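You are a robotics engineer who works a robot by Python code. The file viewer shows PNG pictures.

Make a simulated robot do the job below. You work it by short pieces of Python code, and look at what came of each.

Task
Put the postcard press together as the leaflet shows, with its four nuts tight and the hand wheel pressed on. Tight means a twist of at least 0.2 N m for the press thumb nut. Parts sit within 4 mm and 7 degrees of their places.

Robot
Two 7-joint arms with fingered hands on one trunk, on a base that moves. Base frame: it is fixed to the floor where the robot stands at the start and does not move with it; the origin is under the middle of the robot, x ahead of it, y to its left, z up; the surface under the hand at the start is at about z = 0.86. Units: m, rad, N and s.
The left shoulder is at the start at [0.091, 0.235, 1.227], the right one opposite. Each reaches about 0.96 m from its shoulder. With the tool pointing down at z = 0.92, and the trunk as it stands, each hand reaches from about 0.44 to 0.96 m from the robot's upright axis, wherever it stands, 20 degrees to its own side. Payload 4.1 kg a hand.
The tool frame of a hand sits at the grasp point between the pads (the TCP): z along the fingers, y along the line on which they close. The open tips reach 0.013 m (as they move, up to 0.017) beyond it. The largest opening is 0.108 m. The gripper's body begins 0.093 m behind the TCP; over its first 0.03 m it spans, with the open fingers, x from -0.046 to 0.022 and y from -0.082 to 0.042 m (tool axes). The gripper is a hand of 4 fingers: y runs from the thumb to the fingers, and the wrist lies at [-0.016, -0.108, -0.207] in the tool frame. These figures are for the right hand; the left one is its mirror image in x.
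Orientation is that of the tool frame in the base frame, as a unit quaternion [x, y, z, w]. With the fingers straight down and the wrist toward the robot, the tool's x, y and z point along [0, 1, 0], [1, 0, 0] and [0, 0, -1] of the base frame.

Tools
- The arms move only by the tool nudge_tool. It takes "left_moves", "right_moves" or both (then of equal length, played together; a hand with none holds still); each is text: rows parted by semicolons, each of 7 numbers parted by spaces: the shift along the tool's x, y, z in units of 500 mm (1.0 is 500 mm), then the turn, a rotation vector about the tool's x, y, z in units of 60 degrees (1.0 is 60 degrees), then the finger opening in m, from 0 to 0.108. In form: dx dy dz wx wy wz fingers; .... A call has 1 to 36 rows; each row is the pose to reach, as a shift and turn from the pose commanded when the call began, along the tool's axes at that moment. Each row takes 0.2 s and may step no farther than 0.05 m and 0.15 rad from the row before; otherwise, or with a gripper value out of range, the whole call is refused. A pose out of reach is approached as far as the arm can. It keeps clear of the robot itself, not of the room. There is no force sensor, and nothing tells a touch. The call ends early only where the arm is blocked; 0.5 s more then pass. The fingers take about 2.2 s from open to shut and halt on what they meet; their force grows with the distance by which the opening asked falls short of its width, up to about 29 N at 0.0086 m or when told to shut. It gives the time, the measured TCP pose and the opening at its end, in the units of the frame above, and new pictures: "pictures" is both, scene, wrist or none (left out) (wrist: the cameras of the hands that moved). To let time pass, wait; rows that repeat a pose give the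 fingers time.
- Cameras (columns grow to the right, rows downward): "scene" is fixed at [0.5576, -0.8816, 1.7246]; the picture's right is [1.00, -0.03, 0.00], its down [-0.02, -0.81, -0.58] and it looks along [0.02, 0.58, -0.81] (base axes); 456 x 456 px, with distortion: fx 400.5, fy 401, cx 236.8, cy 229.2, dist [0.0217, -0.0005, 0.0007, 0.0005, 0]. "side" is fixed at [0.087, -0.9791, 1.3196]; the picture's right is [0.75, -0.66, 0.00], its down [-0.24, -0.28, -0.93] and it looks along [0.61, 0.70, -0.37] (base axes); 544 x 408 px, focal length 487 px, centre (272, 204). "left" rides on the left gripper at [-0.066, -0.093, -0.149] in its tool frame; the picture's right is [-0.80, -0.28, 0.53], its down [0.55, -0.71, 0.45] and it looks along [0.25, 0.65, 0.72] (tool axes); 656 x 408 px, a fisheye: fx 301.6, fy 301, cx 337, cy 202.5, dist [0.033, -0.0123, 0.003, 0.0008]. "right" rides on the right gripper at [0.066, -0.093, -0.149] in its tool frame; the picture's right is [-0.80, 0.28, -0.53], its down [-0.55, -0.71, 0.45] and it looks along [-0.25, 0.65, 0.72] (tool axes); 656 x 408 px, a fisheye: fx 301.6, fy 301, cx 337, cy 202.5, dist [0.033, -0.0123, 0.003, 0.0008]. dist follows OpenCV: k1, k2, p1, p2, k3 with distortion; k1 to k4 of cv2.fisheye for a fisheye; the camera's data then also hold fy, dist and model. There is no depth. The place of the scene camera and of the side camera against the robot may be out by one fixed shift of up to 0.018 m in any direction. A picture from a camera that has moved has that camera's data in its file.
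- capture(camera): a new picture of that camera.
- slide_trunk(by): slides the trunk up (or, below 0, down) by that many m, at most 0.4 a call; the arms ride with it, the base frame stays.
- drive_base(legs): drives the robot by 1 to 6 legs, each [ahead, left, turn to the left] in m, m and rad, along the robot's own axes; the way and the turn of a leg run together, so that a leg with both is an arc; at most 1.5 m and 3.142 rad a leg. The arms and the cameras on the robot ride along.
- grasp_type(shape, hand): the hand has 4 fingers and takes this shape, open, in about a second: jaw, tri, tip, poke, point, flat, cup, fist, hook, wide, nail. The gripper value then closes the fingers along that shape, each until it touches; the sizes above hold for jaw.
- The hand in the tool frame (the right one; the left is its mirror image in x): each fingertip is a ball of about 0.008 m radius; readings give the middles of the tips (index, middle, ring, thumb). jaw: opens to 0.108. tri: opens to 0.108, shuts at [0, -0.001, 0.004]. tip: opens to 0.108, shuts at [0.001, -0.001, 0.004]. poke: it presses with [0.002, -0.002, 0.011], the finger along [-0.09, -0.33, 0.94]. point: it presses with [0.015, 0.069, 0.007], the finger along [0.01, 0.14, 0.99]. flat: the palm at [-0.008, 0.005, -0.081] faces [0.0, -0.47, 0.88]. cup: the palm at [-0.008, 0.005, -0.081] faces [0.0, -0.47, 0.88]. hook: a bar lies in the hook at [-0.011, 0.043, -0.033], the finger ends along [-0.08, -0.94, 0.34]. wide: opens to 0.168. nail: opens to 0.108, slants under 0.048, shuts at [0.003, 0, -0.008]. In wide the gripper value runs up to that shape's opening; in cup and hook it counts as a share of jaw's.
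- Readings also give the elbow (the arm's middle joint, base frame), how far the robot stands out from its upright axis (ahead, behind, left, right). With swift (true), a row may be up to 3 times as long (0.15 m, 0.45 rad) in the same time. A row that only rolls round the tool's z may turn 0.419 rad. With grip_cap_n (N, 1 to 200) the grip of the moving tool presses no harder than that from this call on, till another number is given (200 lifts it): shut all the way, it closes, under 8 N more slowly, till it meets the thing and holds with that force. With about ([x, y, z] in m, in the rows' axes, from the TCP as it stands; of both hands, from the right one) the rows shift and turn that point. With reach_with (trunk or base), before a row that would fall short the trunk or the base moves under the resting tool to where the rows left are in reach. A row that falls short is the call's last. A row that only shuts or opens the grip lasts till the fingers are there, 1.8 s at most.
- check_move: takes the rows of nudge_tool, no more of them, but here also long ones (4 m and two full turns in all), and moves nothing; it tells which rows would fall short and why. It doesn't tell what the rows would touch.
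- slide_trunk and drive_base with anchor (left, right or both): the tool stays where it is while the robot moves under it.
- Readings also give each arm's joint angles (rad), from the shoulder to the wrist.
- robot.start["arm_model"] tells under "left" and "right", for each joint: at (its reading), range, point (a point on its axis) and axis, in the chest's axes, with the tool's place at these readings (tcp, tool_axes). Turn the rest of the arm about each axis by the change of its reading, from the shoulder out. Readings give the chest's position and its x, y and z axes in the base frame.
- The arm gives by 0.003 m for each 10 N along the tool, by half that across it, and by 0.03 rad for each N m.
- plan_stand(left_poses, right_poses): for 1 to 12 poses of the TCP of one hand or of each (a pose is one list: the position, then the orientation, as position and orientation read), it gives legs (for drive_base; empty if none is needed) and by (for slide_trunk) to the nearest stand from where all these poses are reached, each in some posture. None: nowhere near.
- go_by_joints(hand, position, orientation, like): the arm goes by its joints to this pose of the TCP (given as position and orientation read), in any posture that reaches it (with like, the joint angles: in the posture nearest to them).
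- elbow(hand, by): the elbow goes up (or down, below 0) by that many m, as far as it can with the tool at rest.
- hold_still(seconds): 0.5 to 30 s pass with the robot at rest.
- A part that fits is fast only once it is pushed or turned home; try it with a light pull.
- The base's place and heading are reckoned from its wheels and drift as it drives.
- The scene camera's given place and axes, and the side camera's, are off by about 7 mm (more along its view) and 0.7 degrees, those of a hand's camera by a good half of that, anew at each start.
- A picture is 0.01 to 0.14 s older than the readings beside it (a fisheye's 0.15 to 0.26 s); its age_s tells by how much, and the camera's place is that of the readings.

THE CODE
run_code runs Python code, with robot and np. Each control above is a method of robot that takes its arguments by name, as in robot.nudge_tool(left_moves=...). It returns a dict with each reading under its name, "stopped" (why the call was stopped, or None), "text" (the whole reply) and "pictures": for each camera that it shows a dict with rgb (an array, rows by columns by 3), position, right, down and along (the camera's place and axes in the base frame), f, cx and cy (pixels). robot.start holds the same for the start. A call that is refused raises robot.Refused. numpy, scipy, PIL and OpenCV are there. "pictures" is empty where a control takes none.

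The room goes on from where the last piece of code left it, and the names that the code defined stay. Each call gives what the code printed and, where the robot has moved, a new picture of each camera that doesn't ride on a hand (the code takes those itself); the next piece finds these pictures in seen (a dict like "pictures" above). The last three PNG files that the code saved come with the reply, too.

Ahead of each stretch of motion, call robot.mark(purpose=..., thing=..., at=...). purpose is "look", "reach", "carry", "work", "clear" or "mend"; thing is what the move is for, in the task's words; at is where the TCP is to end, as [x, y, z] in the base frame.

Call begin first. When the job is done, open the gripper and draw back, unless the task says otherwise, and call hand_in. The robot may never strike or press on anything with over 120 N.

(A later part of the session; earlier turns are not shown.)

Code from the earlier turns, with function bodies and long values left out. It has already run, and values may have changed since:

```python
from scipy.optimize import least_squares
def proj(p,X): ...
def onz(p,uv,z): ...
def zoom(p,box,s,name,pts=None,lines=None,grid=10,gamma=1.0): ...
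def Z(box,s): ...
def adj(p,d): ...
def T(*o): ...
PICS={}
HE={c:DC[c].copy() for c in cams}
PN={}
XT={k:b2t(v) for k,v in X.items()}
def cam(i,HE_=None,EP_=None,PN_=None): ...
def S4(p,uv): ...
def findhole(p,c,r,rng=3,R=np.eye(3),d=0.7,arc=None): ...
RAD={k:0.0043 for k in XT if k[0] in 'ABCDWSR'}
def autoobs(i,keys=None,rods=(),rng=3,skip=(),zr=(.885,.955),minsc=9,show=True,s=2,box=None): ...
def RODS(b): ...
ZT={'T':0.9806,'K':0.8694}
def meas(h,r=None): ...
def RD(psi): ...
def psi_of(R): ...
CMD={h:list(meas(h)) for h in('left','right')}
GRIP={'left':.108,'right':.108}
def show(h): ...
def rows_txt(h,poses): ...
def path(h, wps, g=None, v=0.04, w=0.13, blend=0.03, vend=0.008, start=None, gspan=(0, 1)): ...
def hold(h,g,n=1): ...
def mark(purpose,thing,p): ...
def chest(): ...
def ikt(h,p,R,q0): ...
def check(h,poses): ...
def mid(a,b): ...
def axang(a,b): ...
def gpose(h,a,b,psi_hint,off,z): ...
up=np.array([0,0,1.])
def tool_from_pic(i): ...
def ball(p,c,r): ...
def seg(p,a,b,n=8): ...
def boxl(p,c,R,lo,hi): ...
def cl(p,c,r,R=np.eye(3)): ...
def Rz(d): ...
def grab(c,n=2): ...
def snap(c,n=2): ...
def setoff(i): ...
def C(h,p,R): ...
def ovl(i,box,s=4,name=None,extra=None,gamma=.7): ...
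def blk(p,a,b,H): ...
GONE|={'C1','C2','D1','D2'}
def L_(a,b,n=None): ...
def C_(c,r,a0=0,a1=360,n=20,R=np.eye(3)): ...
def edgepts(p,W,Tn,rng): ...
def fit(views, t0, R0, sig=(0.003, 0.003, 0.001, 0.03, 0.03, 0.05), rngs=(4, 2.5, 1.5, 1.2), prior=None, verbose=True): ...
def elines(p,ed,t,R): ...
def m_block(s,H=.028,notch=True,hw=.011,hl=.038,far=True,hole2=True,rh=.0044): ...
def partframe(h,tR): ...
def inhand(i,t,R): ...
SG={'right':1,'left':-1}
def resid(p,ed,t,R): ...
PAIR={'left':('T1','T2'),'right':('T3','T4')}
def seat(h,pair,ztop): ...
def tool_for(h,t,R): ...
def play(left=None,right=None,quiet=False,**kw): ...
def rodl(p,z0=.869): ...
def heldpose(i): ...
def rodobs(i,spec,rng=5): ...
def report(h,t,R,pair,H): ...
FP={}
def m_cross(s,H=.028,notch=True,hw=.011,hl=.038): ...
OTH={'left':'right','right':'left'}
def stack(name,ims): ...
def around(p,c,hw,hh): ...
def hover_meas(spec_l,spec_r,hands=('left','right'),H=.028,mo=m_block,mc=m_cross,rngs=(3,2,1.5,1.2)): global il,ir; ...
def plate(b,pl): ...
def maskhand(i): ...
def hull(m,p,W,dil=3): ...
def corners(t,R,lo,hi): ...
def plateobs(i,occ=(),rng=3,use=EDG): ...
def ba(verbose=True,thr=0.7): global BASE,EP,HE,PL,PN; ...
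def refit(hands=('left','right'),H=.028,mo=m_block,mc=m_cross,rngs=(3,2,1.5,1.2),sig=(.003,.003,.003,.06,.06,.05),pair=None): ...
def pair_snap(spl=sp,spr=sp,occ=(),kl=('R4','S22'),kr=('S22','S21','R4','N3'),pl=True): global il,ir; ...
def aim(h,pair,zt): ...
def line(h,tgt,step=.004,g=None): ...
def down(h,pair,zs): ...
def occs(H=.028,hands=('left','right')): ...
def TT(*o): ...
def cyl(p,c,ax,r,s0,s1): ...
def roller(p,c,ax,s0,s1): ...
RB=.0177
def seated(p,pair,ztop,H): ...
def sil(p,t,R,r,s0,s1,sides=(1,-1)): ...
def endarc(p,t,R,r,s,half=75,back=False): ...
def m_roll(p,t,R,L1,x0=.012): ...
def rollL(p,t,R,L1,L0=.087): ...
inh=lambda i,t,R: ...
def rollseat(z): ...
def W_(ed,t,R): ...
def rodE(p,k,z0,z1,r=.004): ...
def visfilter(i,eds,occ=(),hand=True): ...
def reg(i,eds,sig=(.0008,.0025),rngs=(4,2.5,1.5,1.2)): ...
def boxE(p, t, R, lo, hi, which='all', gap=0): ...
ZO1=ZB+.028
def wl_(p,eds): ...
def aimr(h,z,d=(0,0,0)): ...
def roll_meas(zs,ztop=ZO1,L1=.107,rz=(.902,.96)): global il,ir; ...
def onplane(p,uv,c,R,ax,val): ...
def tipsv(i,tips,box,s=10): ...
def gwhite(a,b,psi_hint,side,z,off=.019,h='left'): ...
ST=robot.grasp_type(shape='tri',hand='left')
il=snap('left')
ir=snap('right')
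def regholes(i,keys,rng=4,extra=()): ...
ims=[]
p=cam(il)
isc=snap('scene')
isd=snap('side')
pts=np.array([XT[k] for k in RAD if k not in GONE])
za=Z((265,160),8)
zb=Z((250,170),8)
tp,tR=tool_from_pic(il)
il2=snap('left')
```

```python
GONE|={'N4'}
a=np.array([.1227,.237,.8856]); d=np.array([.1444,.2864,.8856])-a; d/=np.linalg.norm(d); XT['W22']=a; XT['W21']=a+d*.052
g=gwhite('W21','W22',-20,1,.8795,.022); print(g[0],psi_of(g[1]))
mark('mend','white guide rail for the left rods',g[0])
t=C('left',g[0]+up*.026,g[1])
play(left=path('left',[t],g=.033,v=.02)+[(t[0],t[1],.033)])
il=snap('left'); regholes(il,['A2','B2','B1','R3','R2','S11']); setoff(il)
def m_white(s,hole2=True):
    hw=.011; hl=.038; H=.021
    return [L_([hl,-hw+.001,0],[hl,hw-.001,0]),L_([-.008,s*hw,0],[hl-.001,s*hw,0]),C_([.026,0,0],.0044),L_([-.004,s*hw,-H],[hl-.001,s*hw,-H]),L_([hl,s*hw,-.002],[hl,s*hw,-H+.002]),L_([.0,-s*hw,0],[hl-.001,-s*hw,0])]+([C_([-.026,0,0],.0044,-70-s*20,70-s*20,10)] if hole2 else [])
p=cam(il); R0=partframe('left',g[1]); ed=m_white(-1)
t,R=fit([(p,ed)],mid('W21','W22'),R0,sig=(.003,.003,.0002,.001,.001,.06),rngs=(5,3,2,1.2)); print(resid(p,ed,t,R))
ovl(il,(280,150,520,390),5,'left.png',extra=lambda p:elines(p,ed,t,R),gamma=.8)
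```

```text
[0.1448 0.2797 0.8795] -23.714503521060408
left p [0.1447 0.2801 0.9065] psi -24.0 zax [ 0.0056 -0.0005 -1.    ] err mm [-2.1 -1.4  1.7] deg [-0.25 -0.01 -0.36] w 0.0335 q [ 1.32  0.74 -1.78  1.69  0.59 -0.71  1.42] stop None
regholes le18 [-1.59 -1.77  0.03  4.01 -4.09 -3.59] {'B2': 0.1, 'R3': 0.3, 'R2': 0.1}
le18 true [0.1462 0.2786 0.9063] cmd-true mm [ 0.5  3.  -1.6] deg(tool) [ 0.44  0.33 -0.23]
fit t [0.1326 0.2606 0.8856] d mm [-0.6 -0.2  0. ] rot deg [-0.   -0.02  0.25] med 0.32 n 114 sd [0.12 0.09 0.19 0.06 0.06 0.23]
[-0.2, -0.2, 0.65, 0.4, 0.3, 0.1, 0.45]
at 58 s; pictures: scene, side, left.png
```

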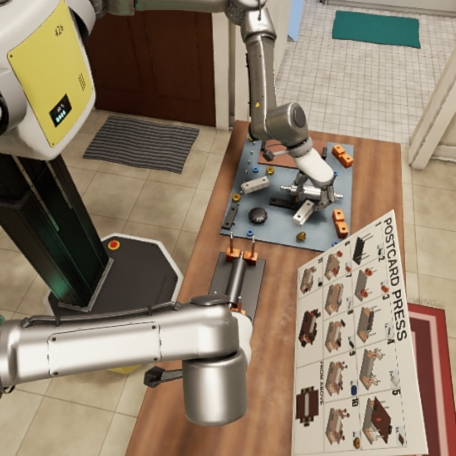

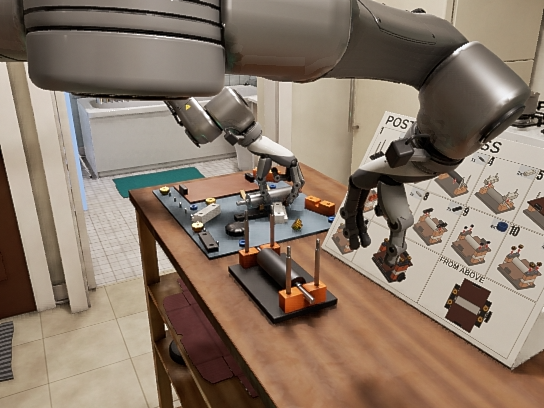

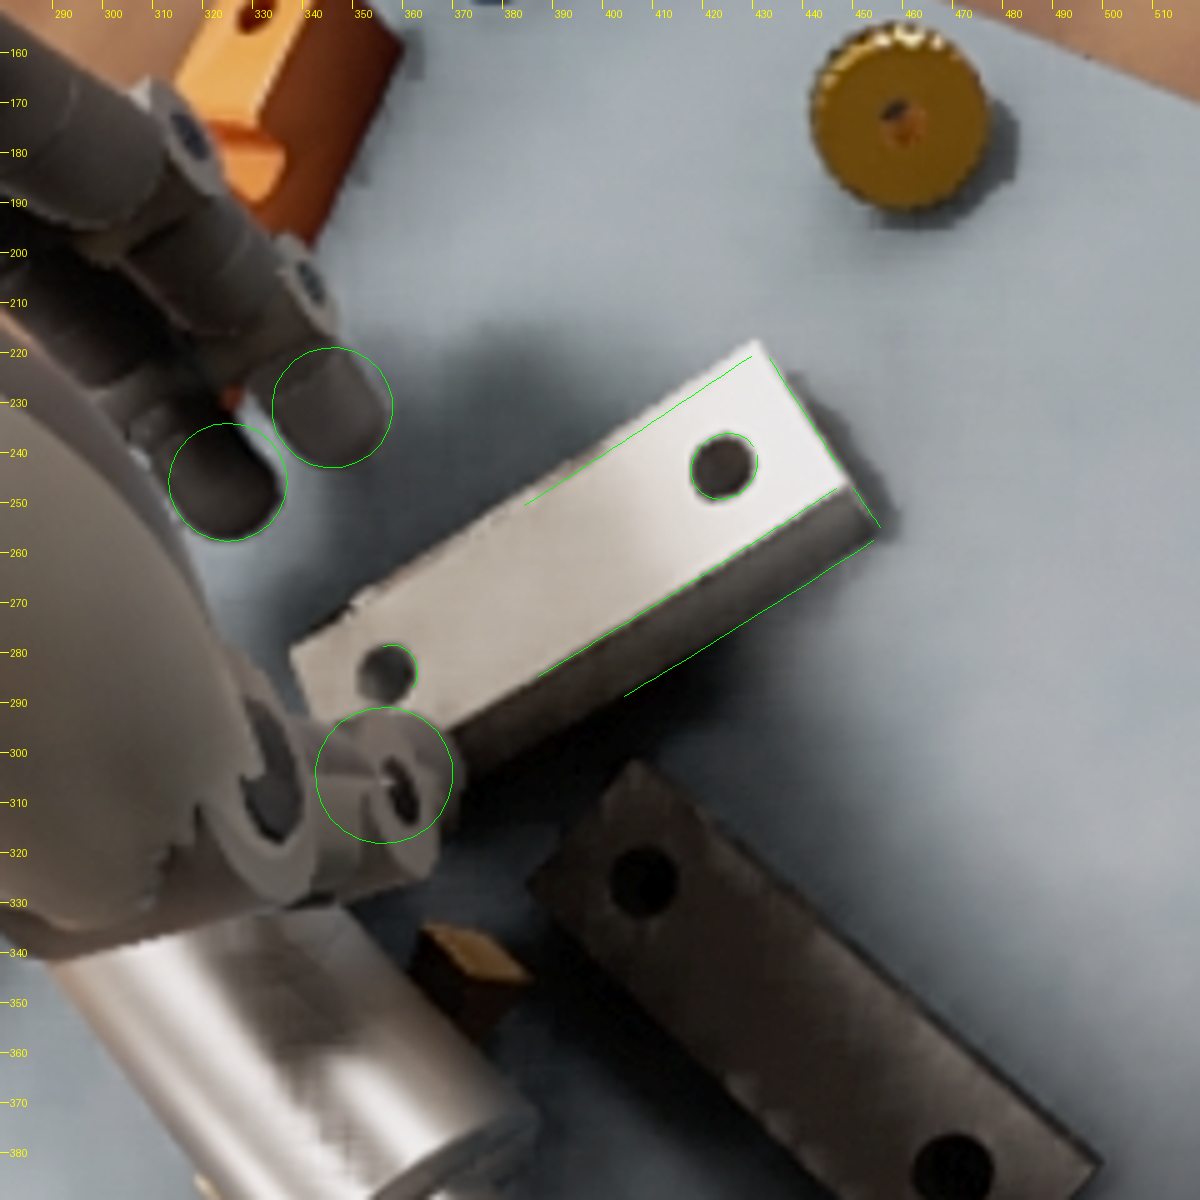

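```python
def regholes(i,keys,rng=4,minsc=5.5):
    PN.pop(i,None); p=cam(i); H,W=p['rgb'].shape[:2]; m=maskhand(i); obs=[]
    for k in keys:
        if k in GONE: continue
        u=proj(p,XT[k])[0]
        if not(8<u[0]<W-8 and 8<u[1]<H-8) or np.hypot(u[0]-p['cx'],u[1]-p['cy'])>330 or m[int(u[1]),int(u[0])]: continue
        uv,sc,b=findhole(p,XT[k],RAD[k],rng)
        if sc>(minsc if k[0]=='S' else 10): obs.append((k,uv))
    a=PICS[i]
    if not obs: print('no holes'); return
    def f(d):
        q=adj(a['p'],HE[a['cam']]+d); return np.r_[((proj(q,np.array([XT[k] for k,u in obs]))-np.array([u for k,u in obs]))/.25).ravel(),d[:3]/.0008,d[3:]/.0025]
    s=least_squares(f,np.zeros(6),loss='soft_l1',f_scale=2,x_scale=.001); PN[i]=s.x
    print('regholes',i,(s.x*1000).round(2),{k:round(float(np.hypot(*e)*.25),1) for (k,u),e in zip(obs,s.fun[:-6].reshape(-1,2))})
regholes(il,['A2','B2','R3','R2','S11','S12'],5); setoff(il); p=cam(il)
for k in('W21','W22'): XT[k]=onz(p,findhole(p,XT[k],.0043,4)[0],.8856)[0]
print(XT['W21'],XT['W22'],np.linalg.norm(XT['W21']-XT['W22']))
g=gwhite('W21','W22',-20,1,.8795,.022); print(g[0],psi_of(g[1]),'thumb',g[0]-g[1][:,1]*.0245)
t=C('left',g[0]+g[1][:,1]*.0005,g[1])
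play(left=path('left',[(t[0]+up*.019,t[1]),t],v=.01,blend=.003))
play(left=hold('left',0,3),grip_cap_n=15); print(ST['left_fingertips'])
GONE|={'W21','W22'}
il=snap('left'); regholes(il,['A2','B2','R3','R2','S11','S12'],5); setoff(il); p=cam(il)
R0=partframe('left',g[1]); ed=m_white(-1)
t,R=fit([(p,ed)],mid('W21','W22'),R0,sig=(.003,.003,.001,.03,.03,.06),rngs=(7,5,3,2,1.2)); print(resid(p,ed,t,R)); inhand(il,t,R)
ovl(il,(280,150,520,390),5,'left.png',extra=lambda p:elines(p,ed,t,R),gamma=.8)
```

```text
regholes le18 [-0.85 -2.63  0.58  1.44 -6.78 -4.19] {'B2': 0.0, 'R3': 0.1, 'R2': 0.1, 'S12': 0.1}
le18 true [0.1466 0.2781 0.906 ] cmd-true mm [ 0.2  3.5 -1.3] deg(tool) [ 0.42  0.2  -0.06]
[0.1435 0.2838 0.8856] [0.1226 0.2367 0.8856] 0.0515144345571205
[0.1447 0.2791 0.8795] -23.88568987902252 thumb [0.1223 0.289  0.8795]
left p [0.1457 0.2816 0.8803] psi -24.0 zax [-0.0064  0.0077 -0.9999] err mm [ 0.3 -0.8  2.1] deg [ 0.09  0.06 -0.15] w 0.0336 q [ 1.28  0.71 -1.78  1.64  0.57 -0.7   1.4 ] stop None
left p [0.1457 0.2814 0.8801] psi -24.0 zax [-0.0064  0.0077 -0.9999] err mm [ 0.3 -1.   1.9] deg [ 0.09  0.06 -0.15] w 0.0254 q [ 1.28  0.71 -1.78  1.64  0.57 -0.7   1.4 ] stop None
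[[-0.0083, 0.0201, 0.0035], [0.0094, 0.0196, 0.004], [0.0274, -0.0071, -0.0622], [0.0003, -0.021, 0.0031]]
regholes le19 [-1.53  0.03  0.41  1.03  0.62 -0.01] {'B2': 0.1, 'R3': 0.6, 'R2': 1.1, 'S12': 0.5}
le19 true [0.145  0.2804 0.8799] cmd-true mm [ 0.4  2.  -1.7] deg(tool) [-0.15 -0.02 -0.25]
fit t [0.1316 0.2608 0.8869] d mm [-1.5  0.6  1.3] rot deg [-1.37 -0.81  1.73] med 0.19 n 130 sd [0.2  0.09 0.38 0.69 0.36 0.4 ]
[0.0, -0.1, 0.5, -0.05, -0.1, 0.4, 0.05]
in tool [-23.3  -4.3  -7. ] rot [ 1.86 -1.15  1.92]
at 60 s; pictures: scene, side, left.png
```

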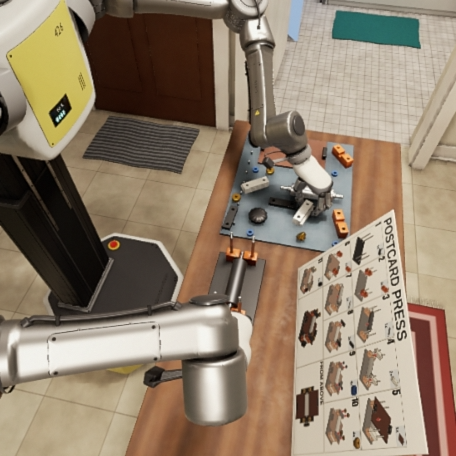

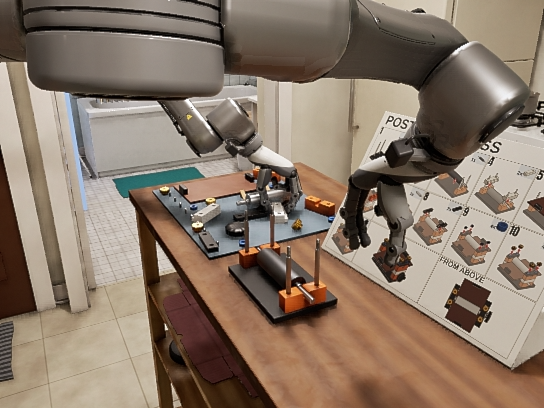

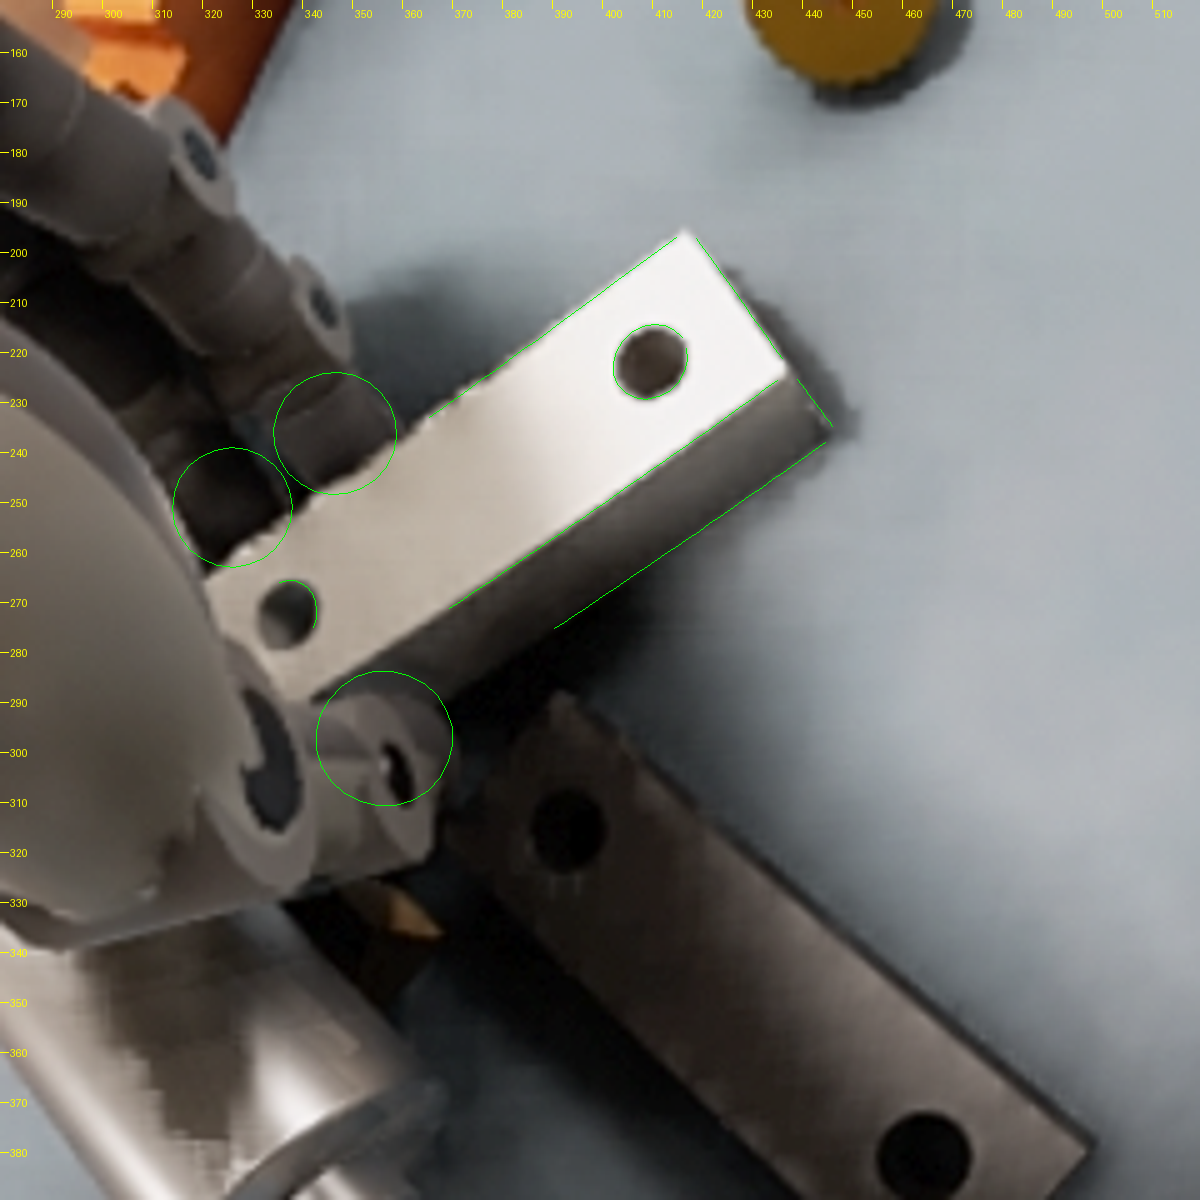

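```python
def settle(rows,n=2): return rows+[rows[-1]]*n
HW=.021
a=aim('left','left',ZT['T']+HW+.008); mark('carry','white guide rail for the left rods',a[0]-up*.09)
pl=path('left',[(CMD['left'][0]+up*.06,None),(np.array([.09,.19,1.03]),RD(-55)),(a[0]+up*.025,a[1]),a],blend=.02)
play(left=settle(pl)); print(ST['left_fingertips'])
BL0=([-.038,-.011,-.028],[.038,.011,0])
STACK={'left':[(ZO1,.028)],'right':[(ZO1,.028)]}
def heldbox(i,H,hw=.017):
    t,R=heldpose(i); return corners(t,R,[-.038,-hw,-H],[.038,hw,0])
def pressE(p,pairs=('left','right'),zmax=.963,rods=('T1','T2','T3','T4')):
    eds=[]
    for pr in pairs:
        zt,H=STACK[pr][-1]; eds+=boxE(p,*seat('x',pr,zt),[-.038,-.011,-H],[.038,.011,0],'top',.008)
        for k in PAIR[pr]:
            if k in rods and zmax>zt+.01: eds+=rodE(p,k,zt+.005,zmax)
    return eds
def rollocc(z=.8925,L1=.107):
    t,R=rollseat(z); a=np.radians(np.arange(0,360,30)); ring=np.stack([0*a,np.cos(a),np.sin(a)],1)
    return [t+np.vstack([ring*RB+[s,0,0] for s in(-.058,.058)])@R.T, t+np.vstack([ring*.006+[s,0,0] for s in(-.087,L1)])@R.T]
def m_cross_w(s,H=.021):
    hw=.011; hl=.038
    return [L_([hl,-hw+.001,0],[hl,hw-.001,0]),L_([.005,hw,0],[hl-.001,hw,0]),C_([.026,0,0],.0044)]
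def one_meas(h,pair,H,mo,mc=None,other=True,rngs=(5,3,2,1.5,1.2),sig=(.003,.003,.002,.04,.04,.05),occ=(),pairs=None,zmax=.963):
    global il,ir
    i=snap(h); j=snap(OTH[h]) if mc else None
    p=cam(i); oc=[heldbox(i,H)]
    eds=visfilter(i,pressE(p,zmax=zmax),oc); reg(i,eds); setoff(i); p=cam(i)
    t,R=heldpose(i); V=[(p,mo(SG[h]))]; Ls=[wl_(p,eds)]
    if mc:
        q=cam(j); tp,tR=tool_from_pic(i); e2=visfilter(j,pressE(q,zmax=zmax),oc+[corners(tp,tR,[-.035,-.06,-.14],[.035,.045,.012])]); reg(j,e2); q=cam(j); V.append((q,mc(SG[h]))); Ls.append(wl_(q,e2))
    t,R=fit(V,t,R,sig=sig,rngs=rngs); inhand(i,t,R); FP[h]=(t,R); report(h,t,R,pair,H); print([resid(p,ed,t,R) for p,ed in V])
    stack('a.png',[zoom(p,around(p,t-up*.02,110 if n==0 else 60,100 if n==0 else 60),4.5 if n==0 else 7,None,lines=l+elines(p,ed,t,R),gamma=.8,grid=20) for n,((p,ed),l) in enumerate(zip(V,Ls))])
    if h=='left': il=i
    else: ir=i
one_meas('left','left',HW,m_white,m_cross_w)
```

```text
left p [0.0191 0.0764 1.0028] psi -92.1 zax [ 0.0134  0.0274 -0.9995] err mm [-1.7 -0.6  1.5] deg [-0.11  0.4   0.17] w 0.0242 q [ 1.75  0.46 -1.82  1.71  1.84 -0.42 -0.17] stop None
[[-0.0083, 0.0201, 0.0035], [0.0098, 0.0191, 0.0045], [0.0282, -0.0052, -0.0711], [0.0003, -0.021, 0.0031]]
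reg le20 [ 1.08 -1.09  0.09  0.54  2.25 -0.36] [-0.2, 0.3, 0.1, -0.1, 0.0, -0.8, 0.2, 1.4, -0.3, 0.2, 0.0, 0.0, 0.2, -0.1, 0.4, -0.2, 0.2, 0.1]
le20 true [0.0182 0.0758 1.0013] cmd-true mm [ 2.6  1.2 -0. ] deg(tool) [ 0.1   0.58 -0.04]
reg ri16 [-0.58 -0.85  0.18  0.32  0.53  1.03] [-0.7, -0.6, 0.3, 0.4, -0.4, -0.3, -0.4, 0.3, -0.3, 0.5, -0.3, -0.4, 0.2, 0.1, 0.2, 0.2, -0.2, -0.2, 0.5]
fit t [-0.0055  0.0788  1.0058] d mm [-0.5 -2.1 -2.4] rot deg [ 1.9  -2.9   0.36] med 0.19 n 171 sd [0.07 0.14 0.24 0.32 0.54 0.33]
in tool [-23.7  -2.2  -4.7] rot [-0.1   1.71  2.32]
left hole bottoms - tips mm [array([-1.8, -1. ,  3.1]), array([-1.8, -0.5,  5.2])] tilt deg [-2.3  -1.68]
[[-0.2, -0.1, 0.3, 0.0, 0.0, 0.7, 0.5], [0.0, 0.1, 0.3]]
at 64 s; pictures: scene, side, a.png
```

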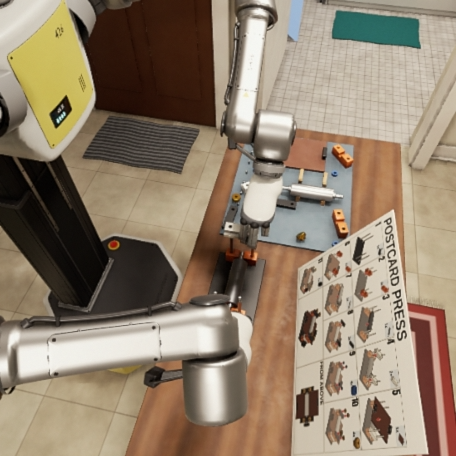

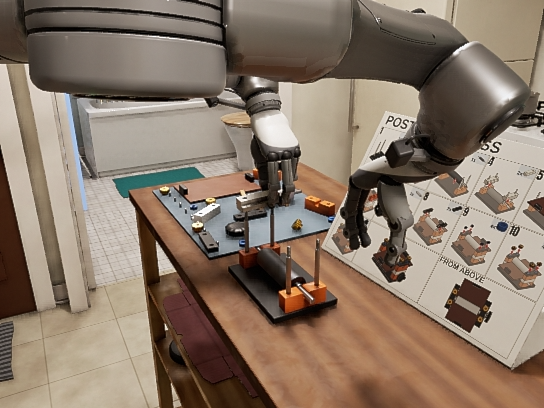

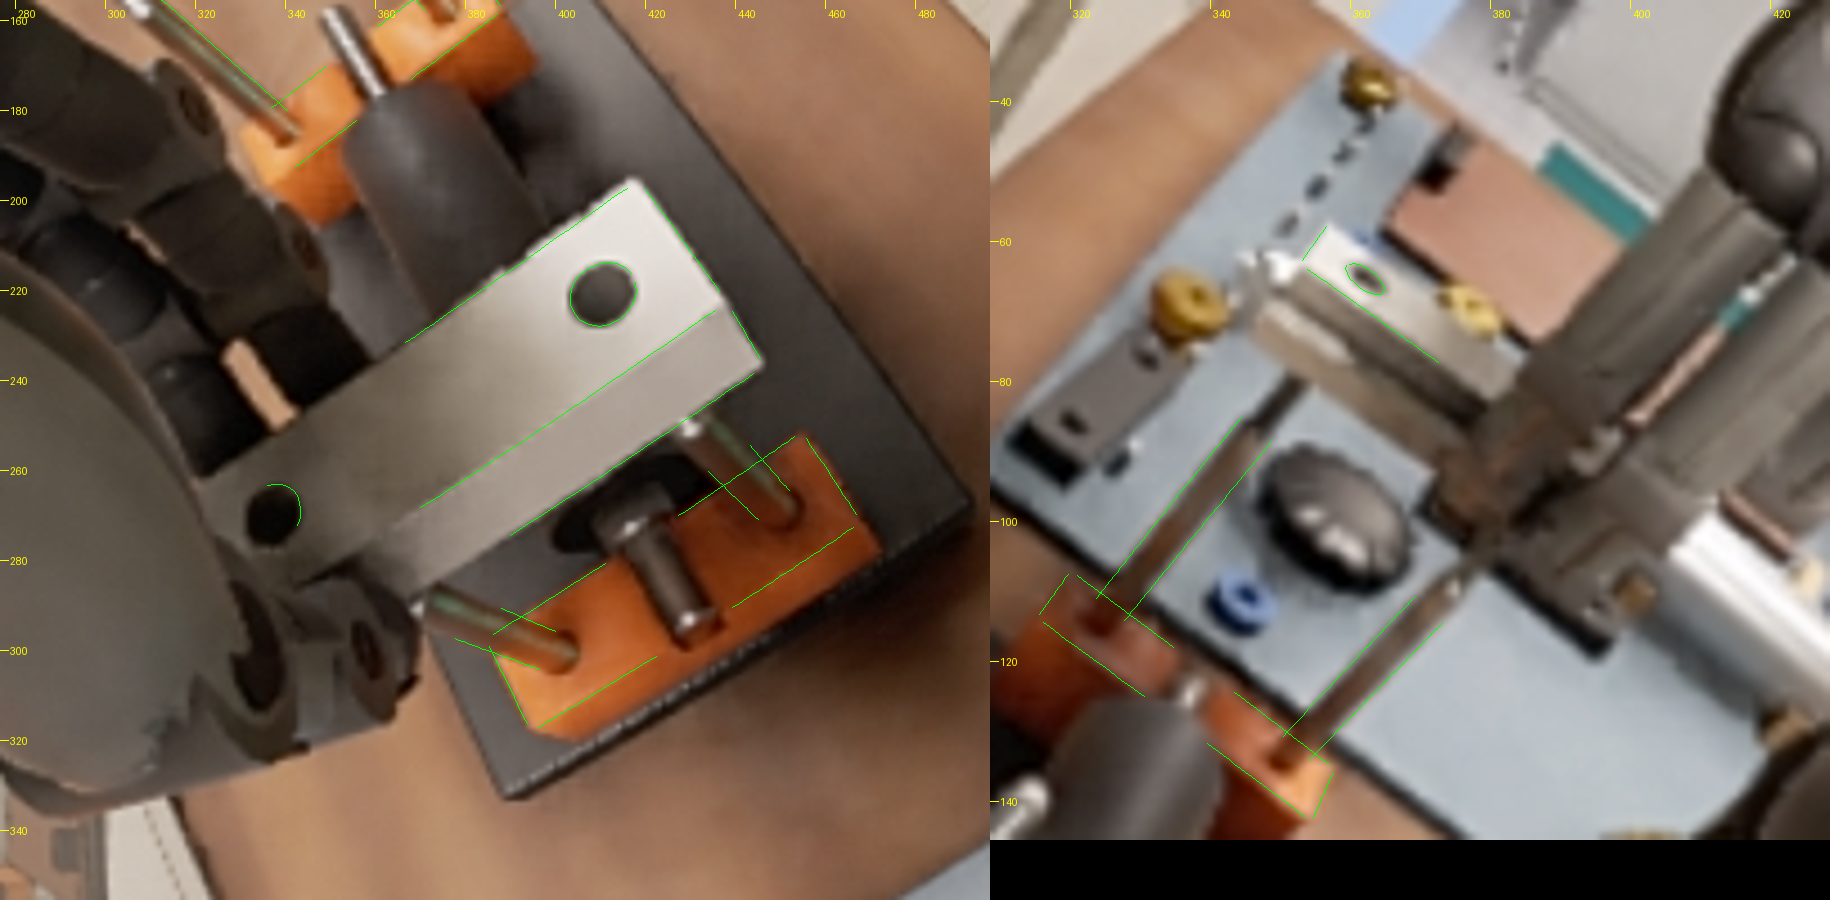

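```python
def heldbox(i,H,hw=.011):
    t,R=heldpose(i); return corners(t,R,[-.038,-hw,-H],[.038,hw,0])
def m_cross_w(s,H=.021):
    hw=.011; hl=.038; f=-s
    return [L_([hl,-hw+.001,0],[hl,hw-.001,0]),L_([.005,f*hw,0],[hl-.001,f*hw,0]),L_([.005,-f*hw,0],[hl-.001,-f*hw,0]),C_([.026,0,0],.0044),L_([.005,f*hw,-H],[hl-.001,f*hw,-H]),L_([.005,f*.017,-.009],[hl-.001,f*.017,-.009])]
a=aim('left','left',ZT['T']+HW+.0025)
play(left=settle(path('left',[a],v=.01,w=.05)))
one_meas('left','left',HW,m_white,m_cross_w,rngs=(3,2,1.5,1.2))
```

```text
left p [0.0227 0.0777 0.9997] psi -92.9 zax [-0.0201  0.0002 -0.9998] err mm [-0.5 -0.2  0.9] deg [-0.01  0.02 -0.03] w 0.0241 q [ 1.69  0.47 -1.74  1.68  1.91 -0.48 -0.28] stop None
reg le21 [ 0.27 -0.01  0.04 -0.24  0.92  1.74] [0.1, -0.2, 0.1, -0.1, 0.0, -0.3, 0.3, 1.1, -0.4, 0.3, 0.0, -0.1, 0.05, 0.3, 0.4, -0.2, 0.1, -0.1]
le21 true [0.021  0.0776 0.999 ] cmd-true mm [ 2.1  0.4 -0.2] deg(tool) [-0.05  0.1  -0.15]
reg ri17 [-0.58 -0.62 -0.11  0.27  0.05  0.16] [-1.0, -0.8, 0.5, 0.3, -0.5, 0.6, -0.3, 0.4, -0.2, 0.6, -0.4, -0.4, 0.2, 0.2, 0.1, 0.2, -0.2, -0.2, 0.5]
fit t [-0.0024  0.0809  1.0039] d mm [ 0.  -0.  -0.2] rot deg [ 0.35  0.09 -0.3 ] med 0.22 n 233 sd [0.07 0.12 0.19 0.29 0.45 0.3 ]
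in tool [-23.7  -2.1  -4.5] rot [-0.45  1.61  2.02]
left hole bottoms - tips mm [array([0.6, 1.1, 2.1]), array([0.6, 0.8, 2.4])] tilt deg [-0.39 -0.46]
[[-0.1, -0.2, 0.1, 0.1, 0.0, 1.1, 0.7], [0.0, 0.1, -0.1, 0.3, -0.4, 0.4]]
at 65 s; pictures: scene, side, a.png
```

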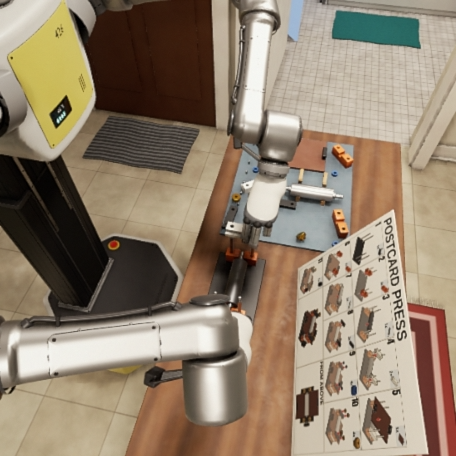

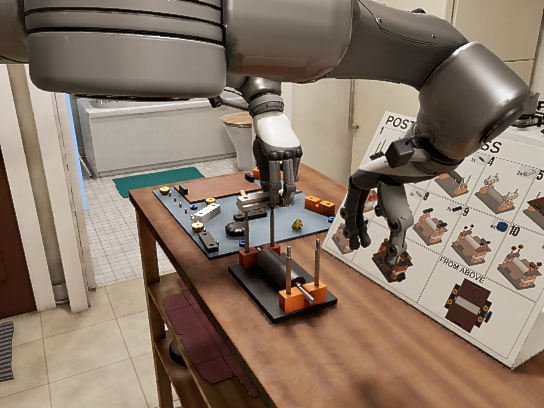

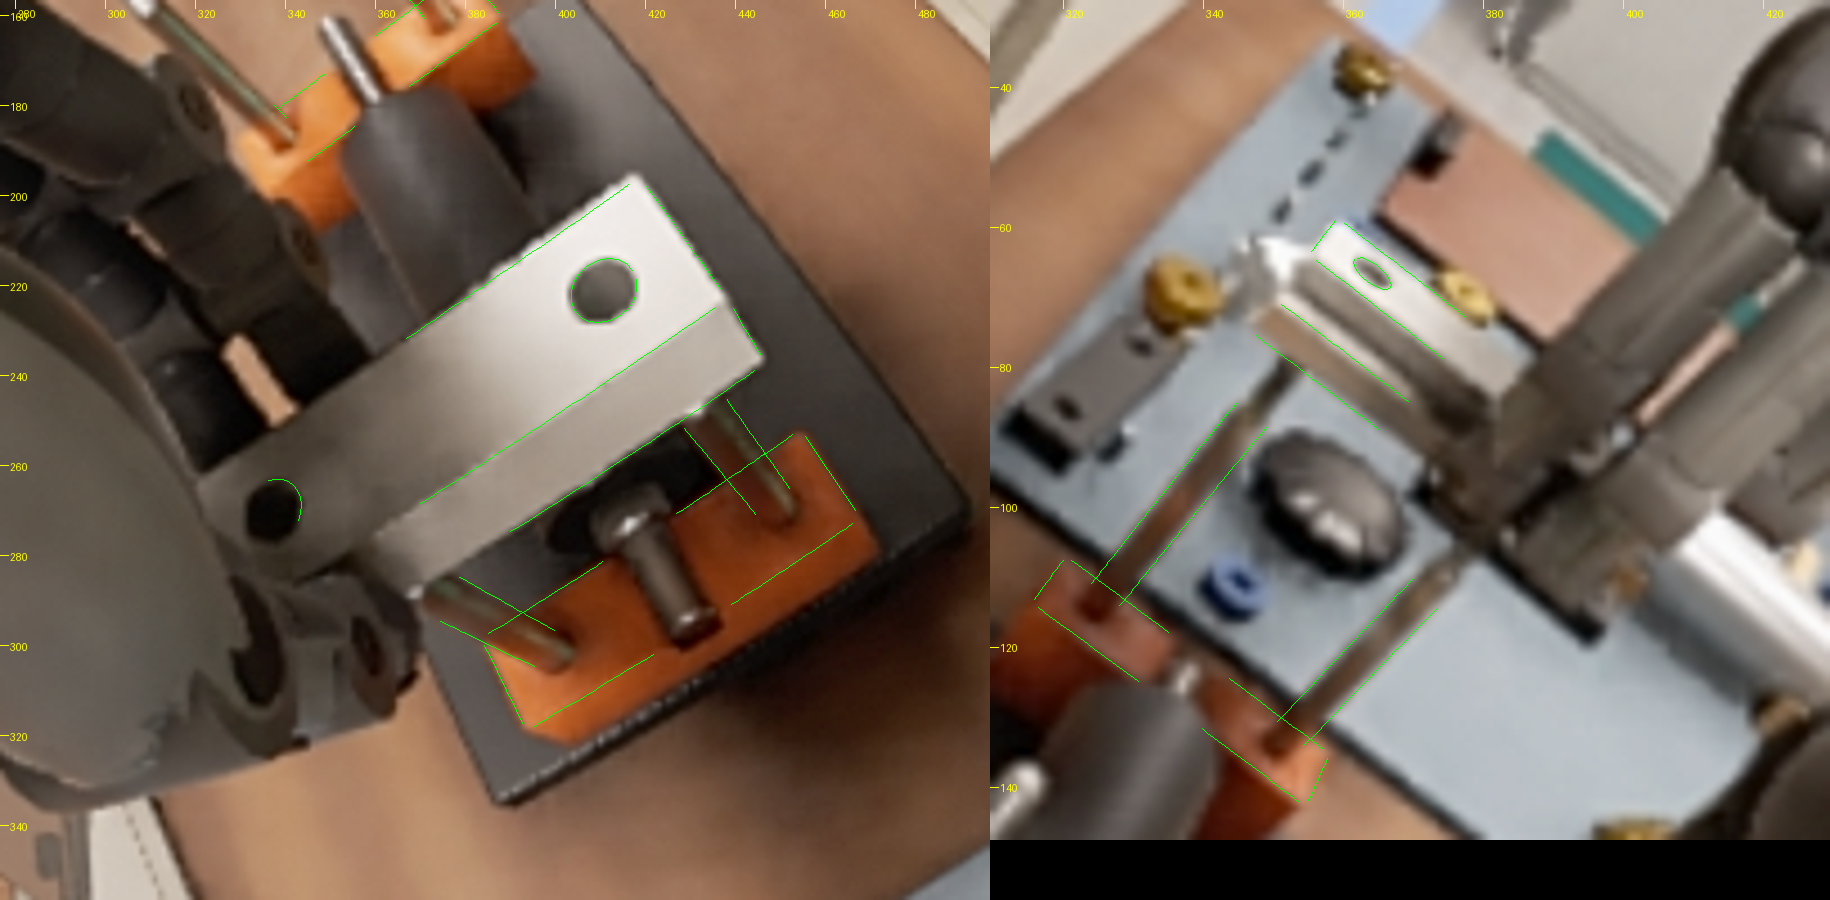

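```python
def aim(h,pair,zt,d=(0,0,0)): t,R=seat(h,pair,zt); return C(h,*tool_for(h,t+d,R))
def down(h,pair,zs,d=(0,0,0)): return [(*aim(h,pair,z,d),GRIP[h]) for z in zs]
z0=ZT['T']+HW
play(left=settle(down('left','left',z0+np.array([.002,-.001,-.004,-.007]),(.0002,.0003,0))))
one_meas('left','left',HW,m_white,m_cross_w,rngs=(3,2,1.5,1.2),zmax=.955)
```

```text
left p [0.0217 0.0758 0.9896] psi -93.0 zax [-0.0293 -0.0087 -0.9995] err mm [-1.2 -1.8  0.2] deg [-0.05  0.16 -0.56] w 0.024 q [ 1.66  0.47 -1.74  1.66  1.9  -0.48 -0.3 ] stop None
reg le22 [-0.6   0.52  1.1  -2.63 -0.5   2.97] [0.1, 0.1, 0.0, -0.3, 0.0, -0.6, -0.1, 1.1, -0.1, 0.3, 0.0, 0.0, -0.2, 0.3, 0.4, -0.2, 0.1]
le22 true [0.0206 0.0773 0.9894] cmd-true mm [ 2.3  0.3 -0.1] deg(tool) [ 0.01  0.12 -0.51]
reg ri18 [-0.69 -0.73 -0.07 -0.06  1.17  1.2 ] [-1.0, -0.9, 0.25, 0.1, -0.5, -0.5, -0.4, 0.3, -0.4, 0.4, -0.3, -0.4, 0.2, 0.1, 0.1, 0.1, -0.3, -0.2, 0.4]
fit t [-0.0028  0.0806  0.9942] d mm [-0.  -0.  -0.3] rot deg [-0.22 -0.35  0.42] med 0.27 n 219 sd [0.07 0.13 0.21 0.3  0.5  0.32]
in tool [-23.7  -2.1  -4.1] rot [-0.23  1.97  2.43]
left hole bottoms - tips mm [array([ 0.2,  0.4, -7.6]), array([ 0.2,  0.4, -7.3])] tilt deg [-0.33  0.3 ]
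[[-0.2, -0.2, 0.15, 0.0, 0.0, 0.55, 0.55], [-0.5, 0.0, -0.7, 0.6, -0.4, 0.3]]
at 67 s; pictures: scene, side, a.png
```

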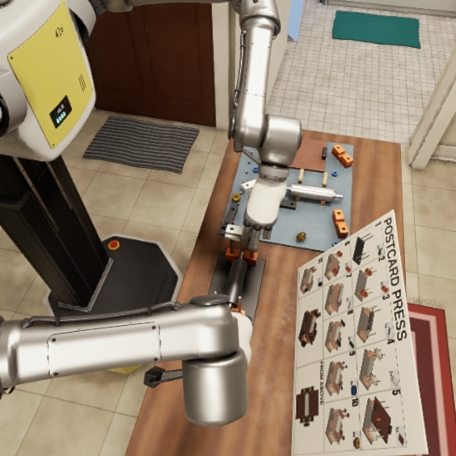

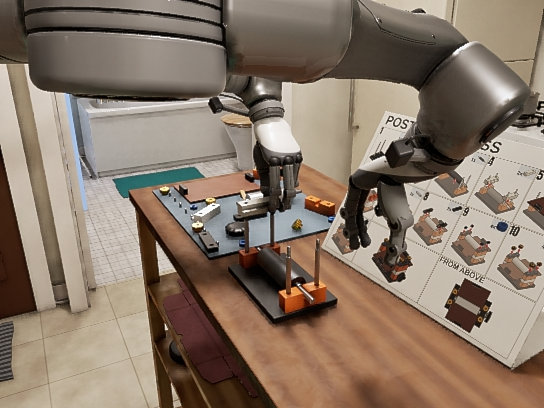

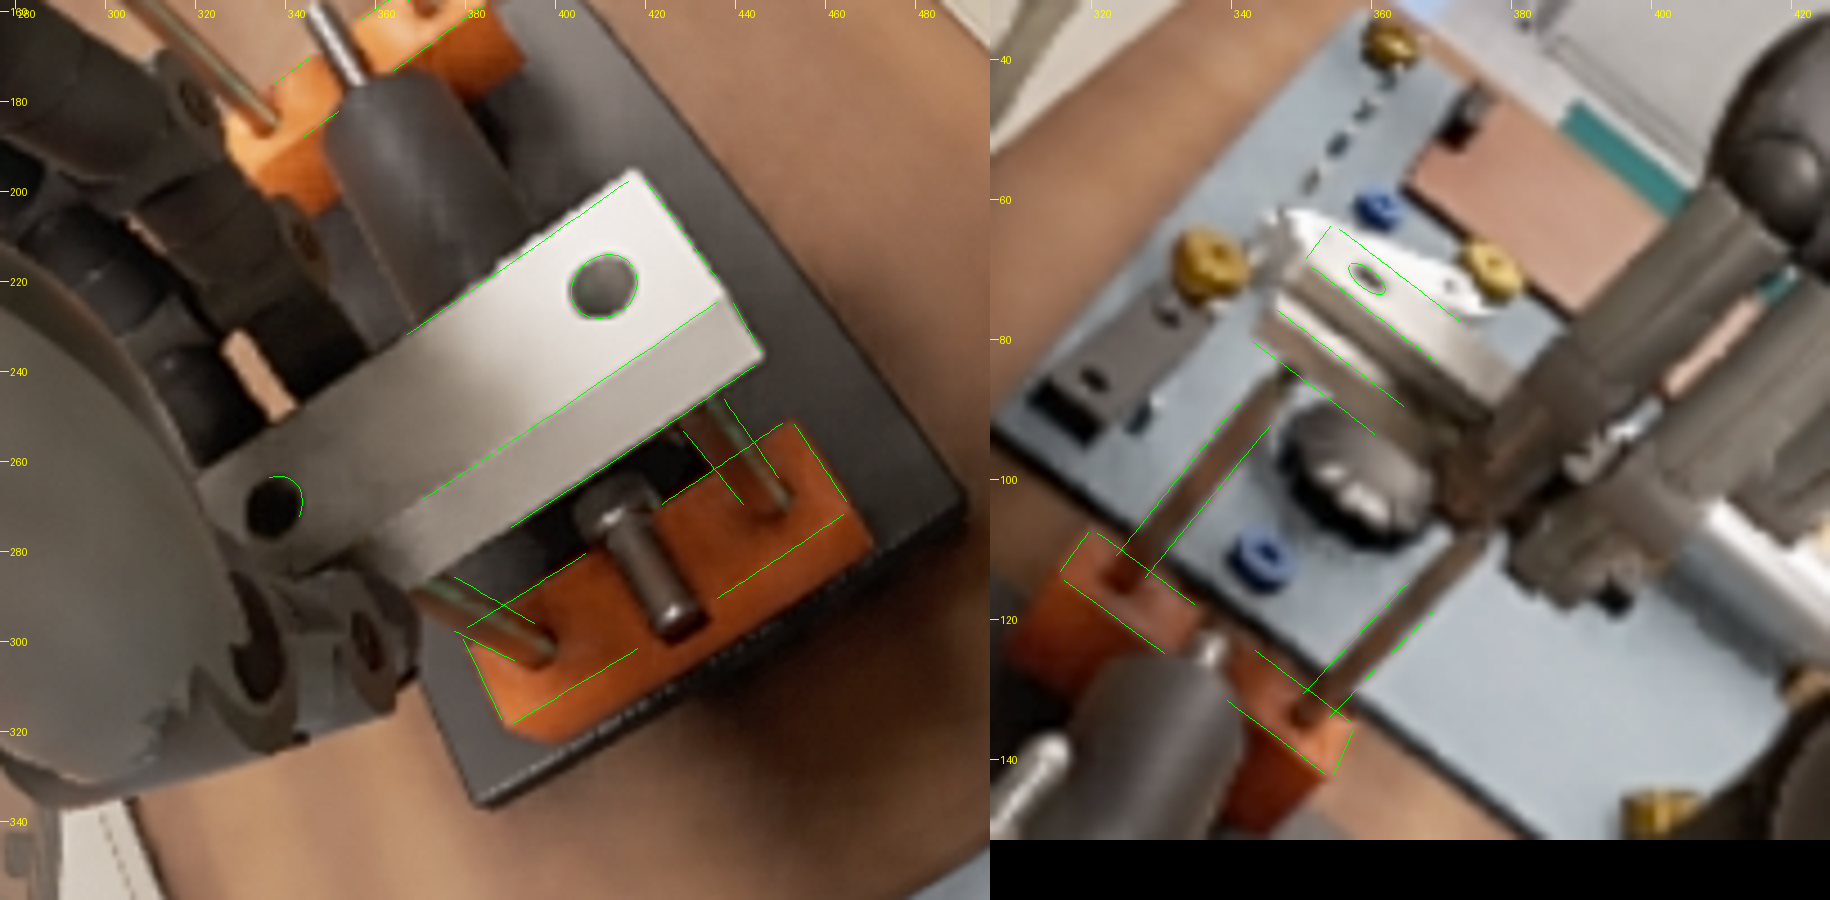

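```python
zs=np.r_[z0-np.array([.010,.013,.016,.019,.023]),np.arange(z0-.030,.930,-.009),.928,.924]
play(left=settle(down('left','left',zs),1),grip_cap_n=11); print(ST['left_fingertips'])
il=snap('left'); p=cam(il); t,R=heldpose(il)
zoom(p,(250,90,520,340),4.5,'left.png',lines=rodl(p,.92)+elines(p,m_white(-1),t,R),gamma=.8,grid=20)
```

```text
left p [0.0227 0.0749 0.9217] psi -92.7 zax [-0.0335 -0.0071 -0.9994] err mm [-0.1 -2.2  2.7] deg [-0.25  0.06 -0.16] w 0.0256 q [ 1.53  0.39 -1.77  1.56  1.82 -0.43 -0.33] stop None
[[-0.0088, 0.0188, 0.0042], [0.0087, 0.0191, 0.0037], [0.0282, -0.0052, -0.0711], [0.0003, -0.021, 0.0031]]
at 70 s; pictures: scene, side, left.png
```

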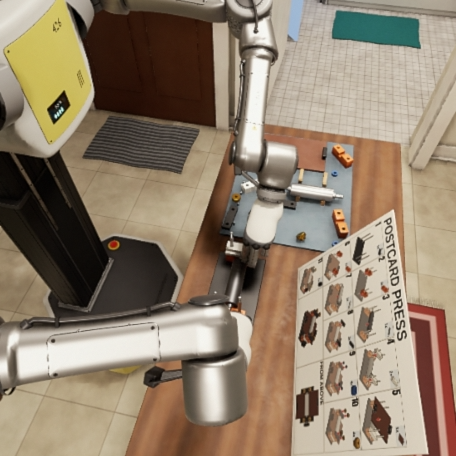

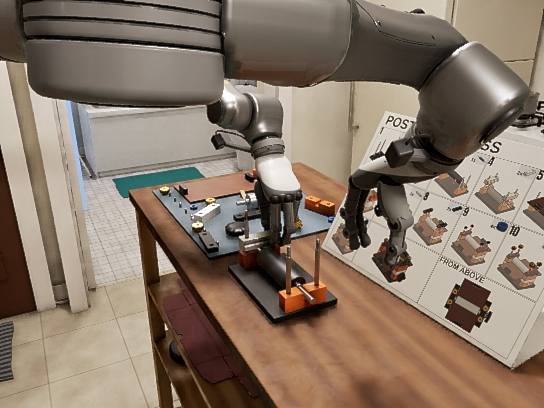

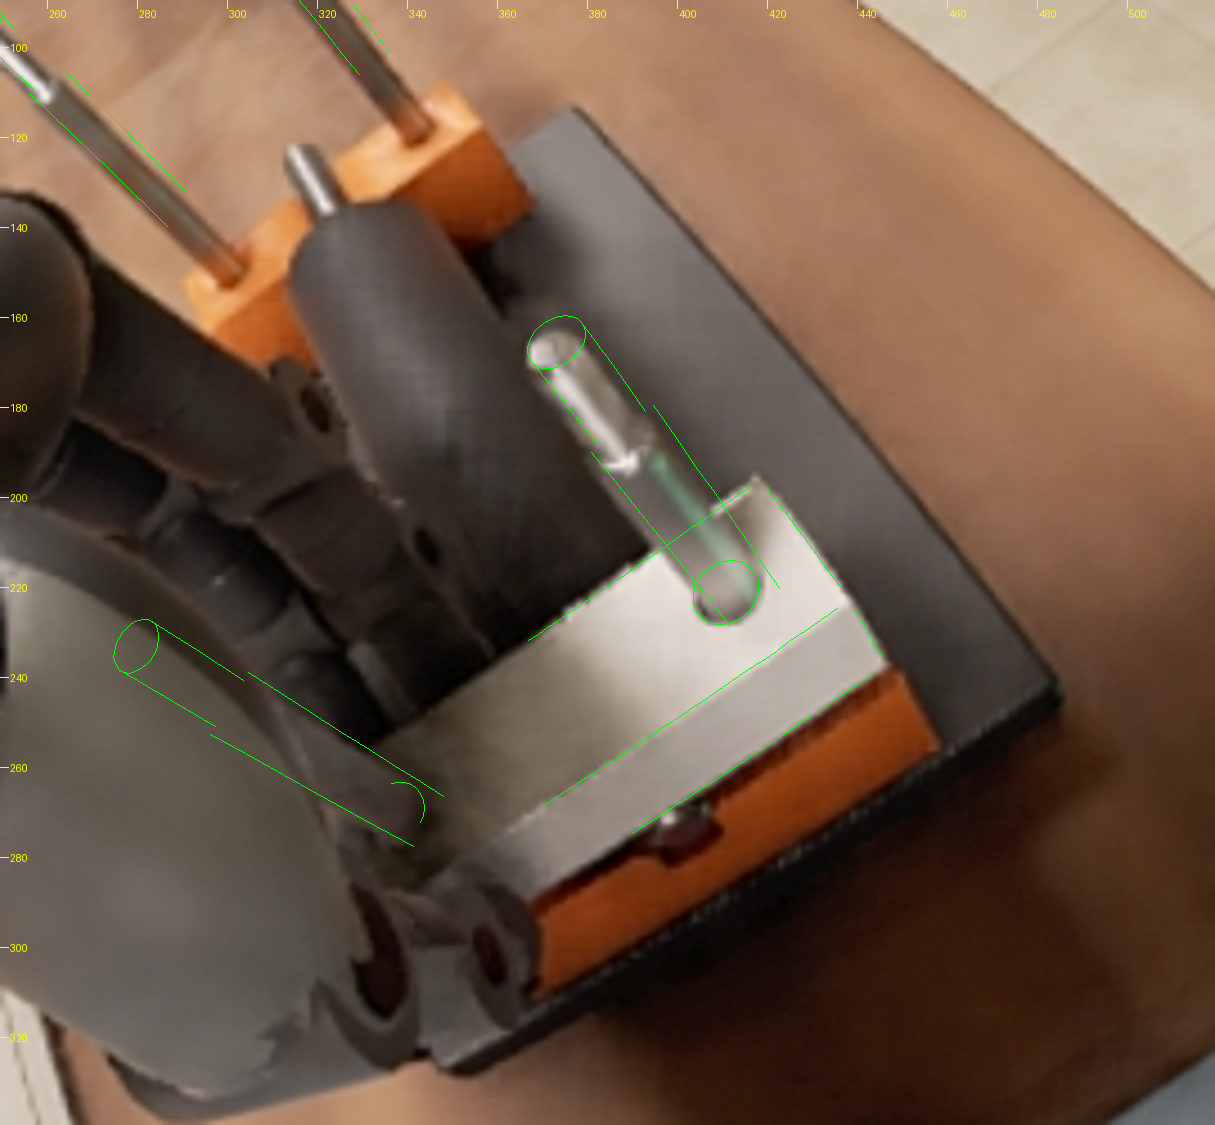

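```python
mark('clear','white guide rail for the left rods',CMD['left'][0]+up*.1)
play(left=hold('left',.038),grip_cap_n=200,quiet=True)
g=gwhite('W11','W12',-55,-1,.8792,.022); print(g[0],psi_of(g[1]))
mark('reach','white guide rail for the right rods',g[0])
t=C('left',g[0]+up*.028,g[1])
pl=path('left',[(CMD['left'][0]+up*.105,None),(np.array([.015,.24,1.02]),RD(-65)),(t[0]+up*.04,t[1]),t],g=.036,blend=.018)
check('left',pl); play(left=settle(pl)); il=snap('left'); ir=snap('right')
regholes(il,RAD); setoff(il)
ovl(il,(280,80,656,408),3.5,'left.png',extra=lambda p:blk(p,XT['W11'],XT['W12'],.021),gamma=.9)
p=cam(ir); zoom(p,(255,75,385,230),7,'right.png',lines=seated(p,'left',ZO1+HW,HW),gamma=.8,grid=20)
```

```text
[0.0047 0.348  0.8792] -54.93452366448046
every row is in reach
left fingertips at the last pose, as now bent (base frame): [[0.679, -0.127, 0.904], [0.695, -0.119, 0.904], [0.698, -0.08, 0.969], [0.668, -0.07, 0.905]]
left p [0.0066 0.3477 0.9077] psi -54.9 zax [-0.0026  0.001  -1.    ] err mm [-0.3 -0.6  0.6] deg [-0.02  0.24 -0.48] w 0.0356 q [ 1.19  1.06 -1.78  2.06  0.58 -0.48  0.86] stop None
regholes le24 [-1.46  0.1  -0.75 -0.95  1.12  0.86] {'A1': 0.3, 'R1': 0.2, 'R4': 0.2, 'S21': 0.1, 'S22': 0.3, 'W12': 0.1, 'N2': 0.1, 'N3': 0.1}
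le24 true [0.0066 0.3482 0.9077] cmd-true mm [ 0.4  0.1 -0.6] deg(tool) [-0.2   0.41 -0.59]
at 75 s; pictures: scene, side, left.png, right.png
```

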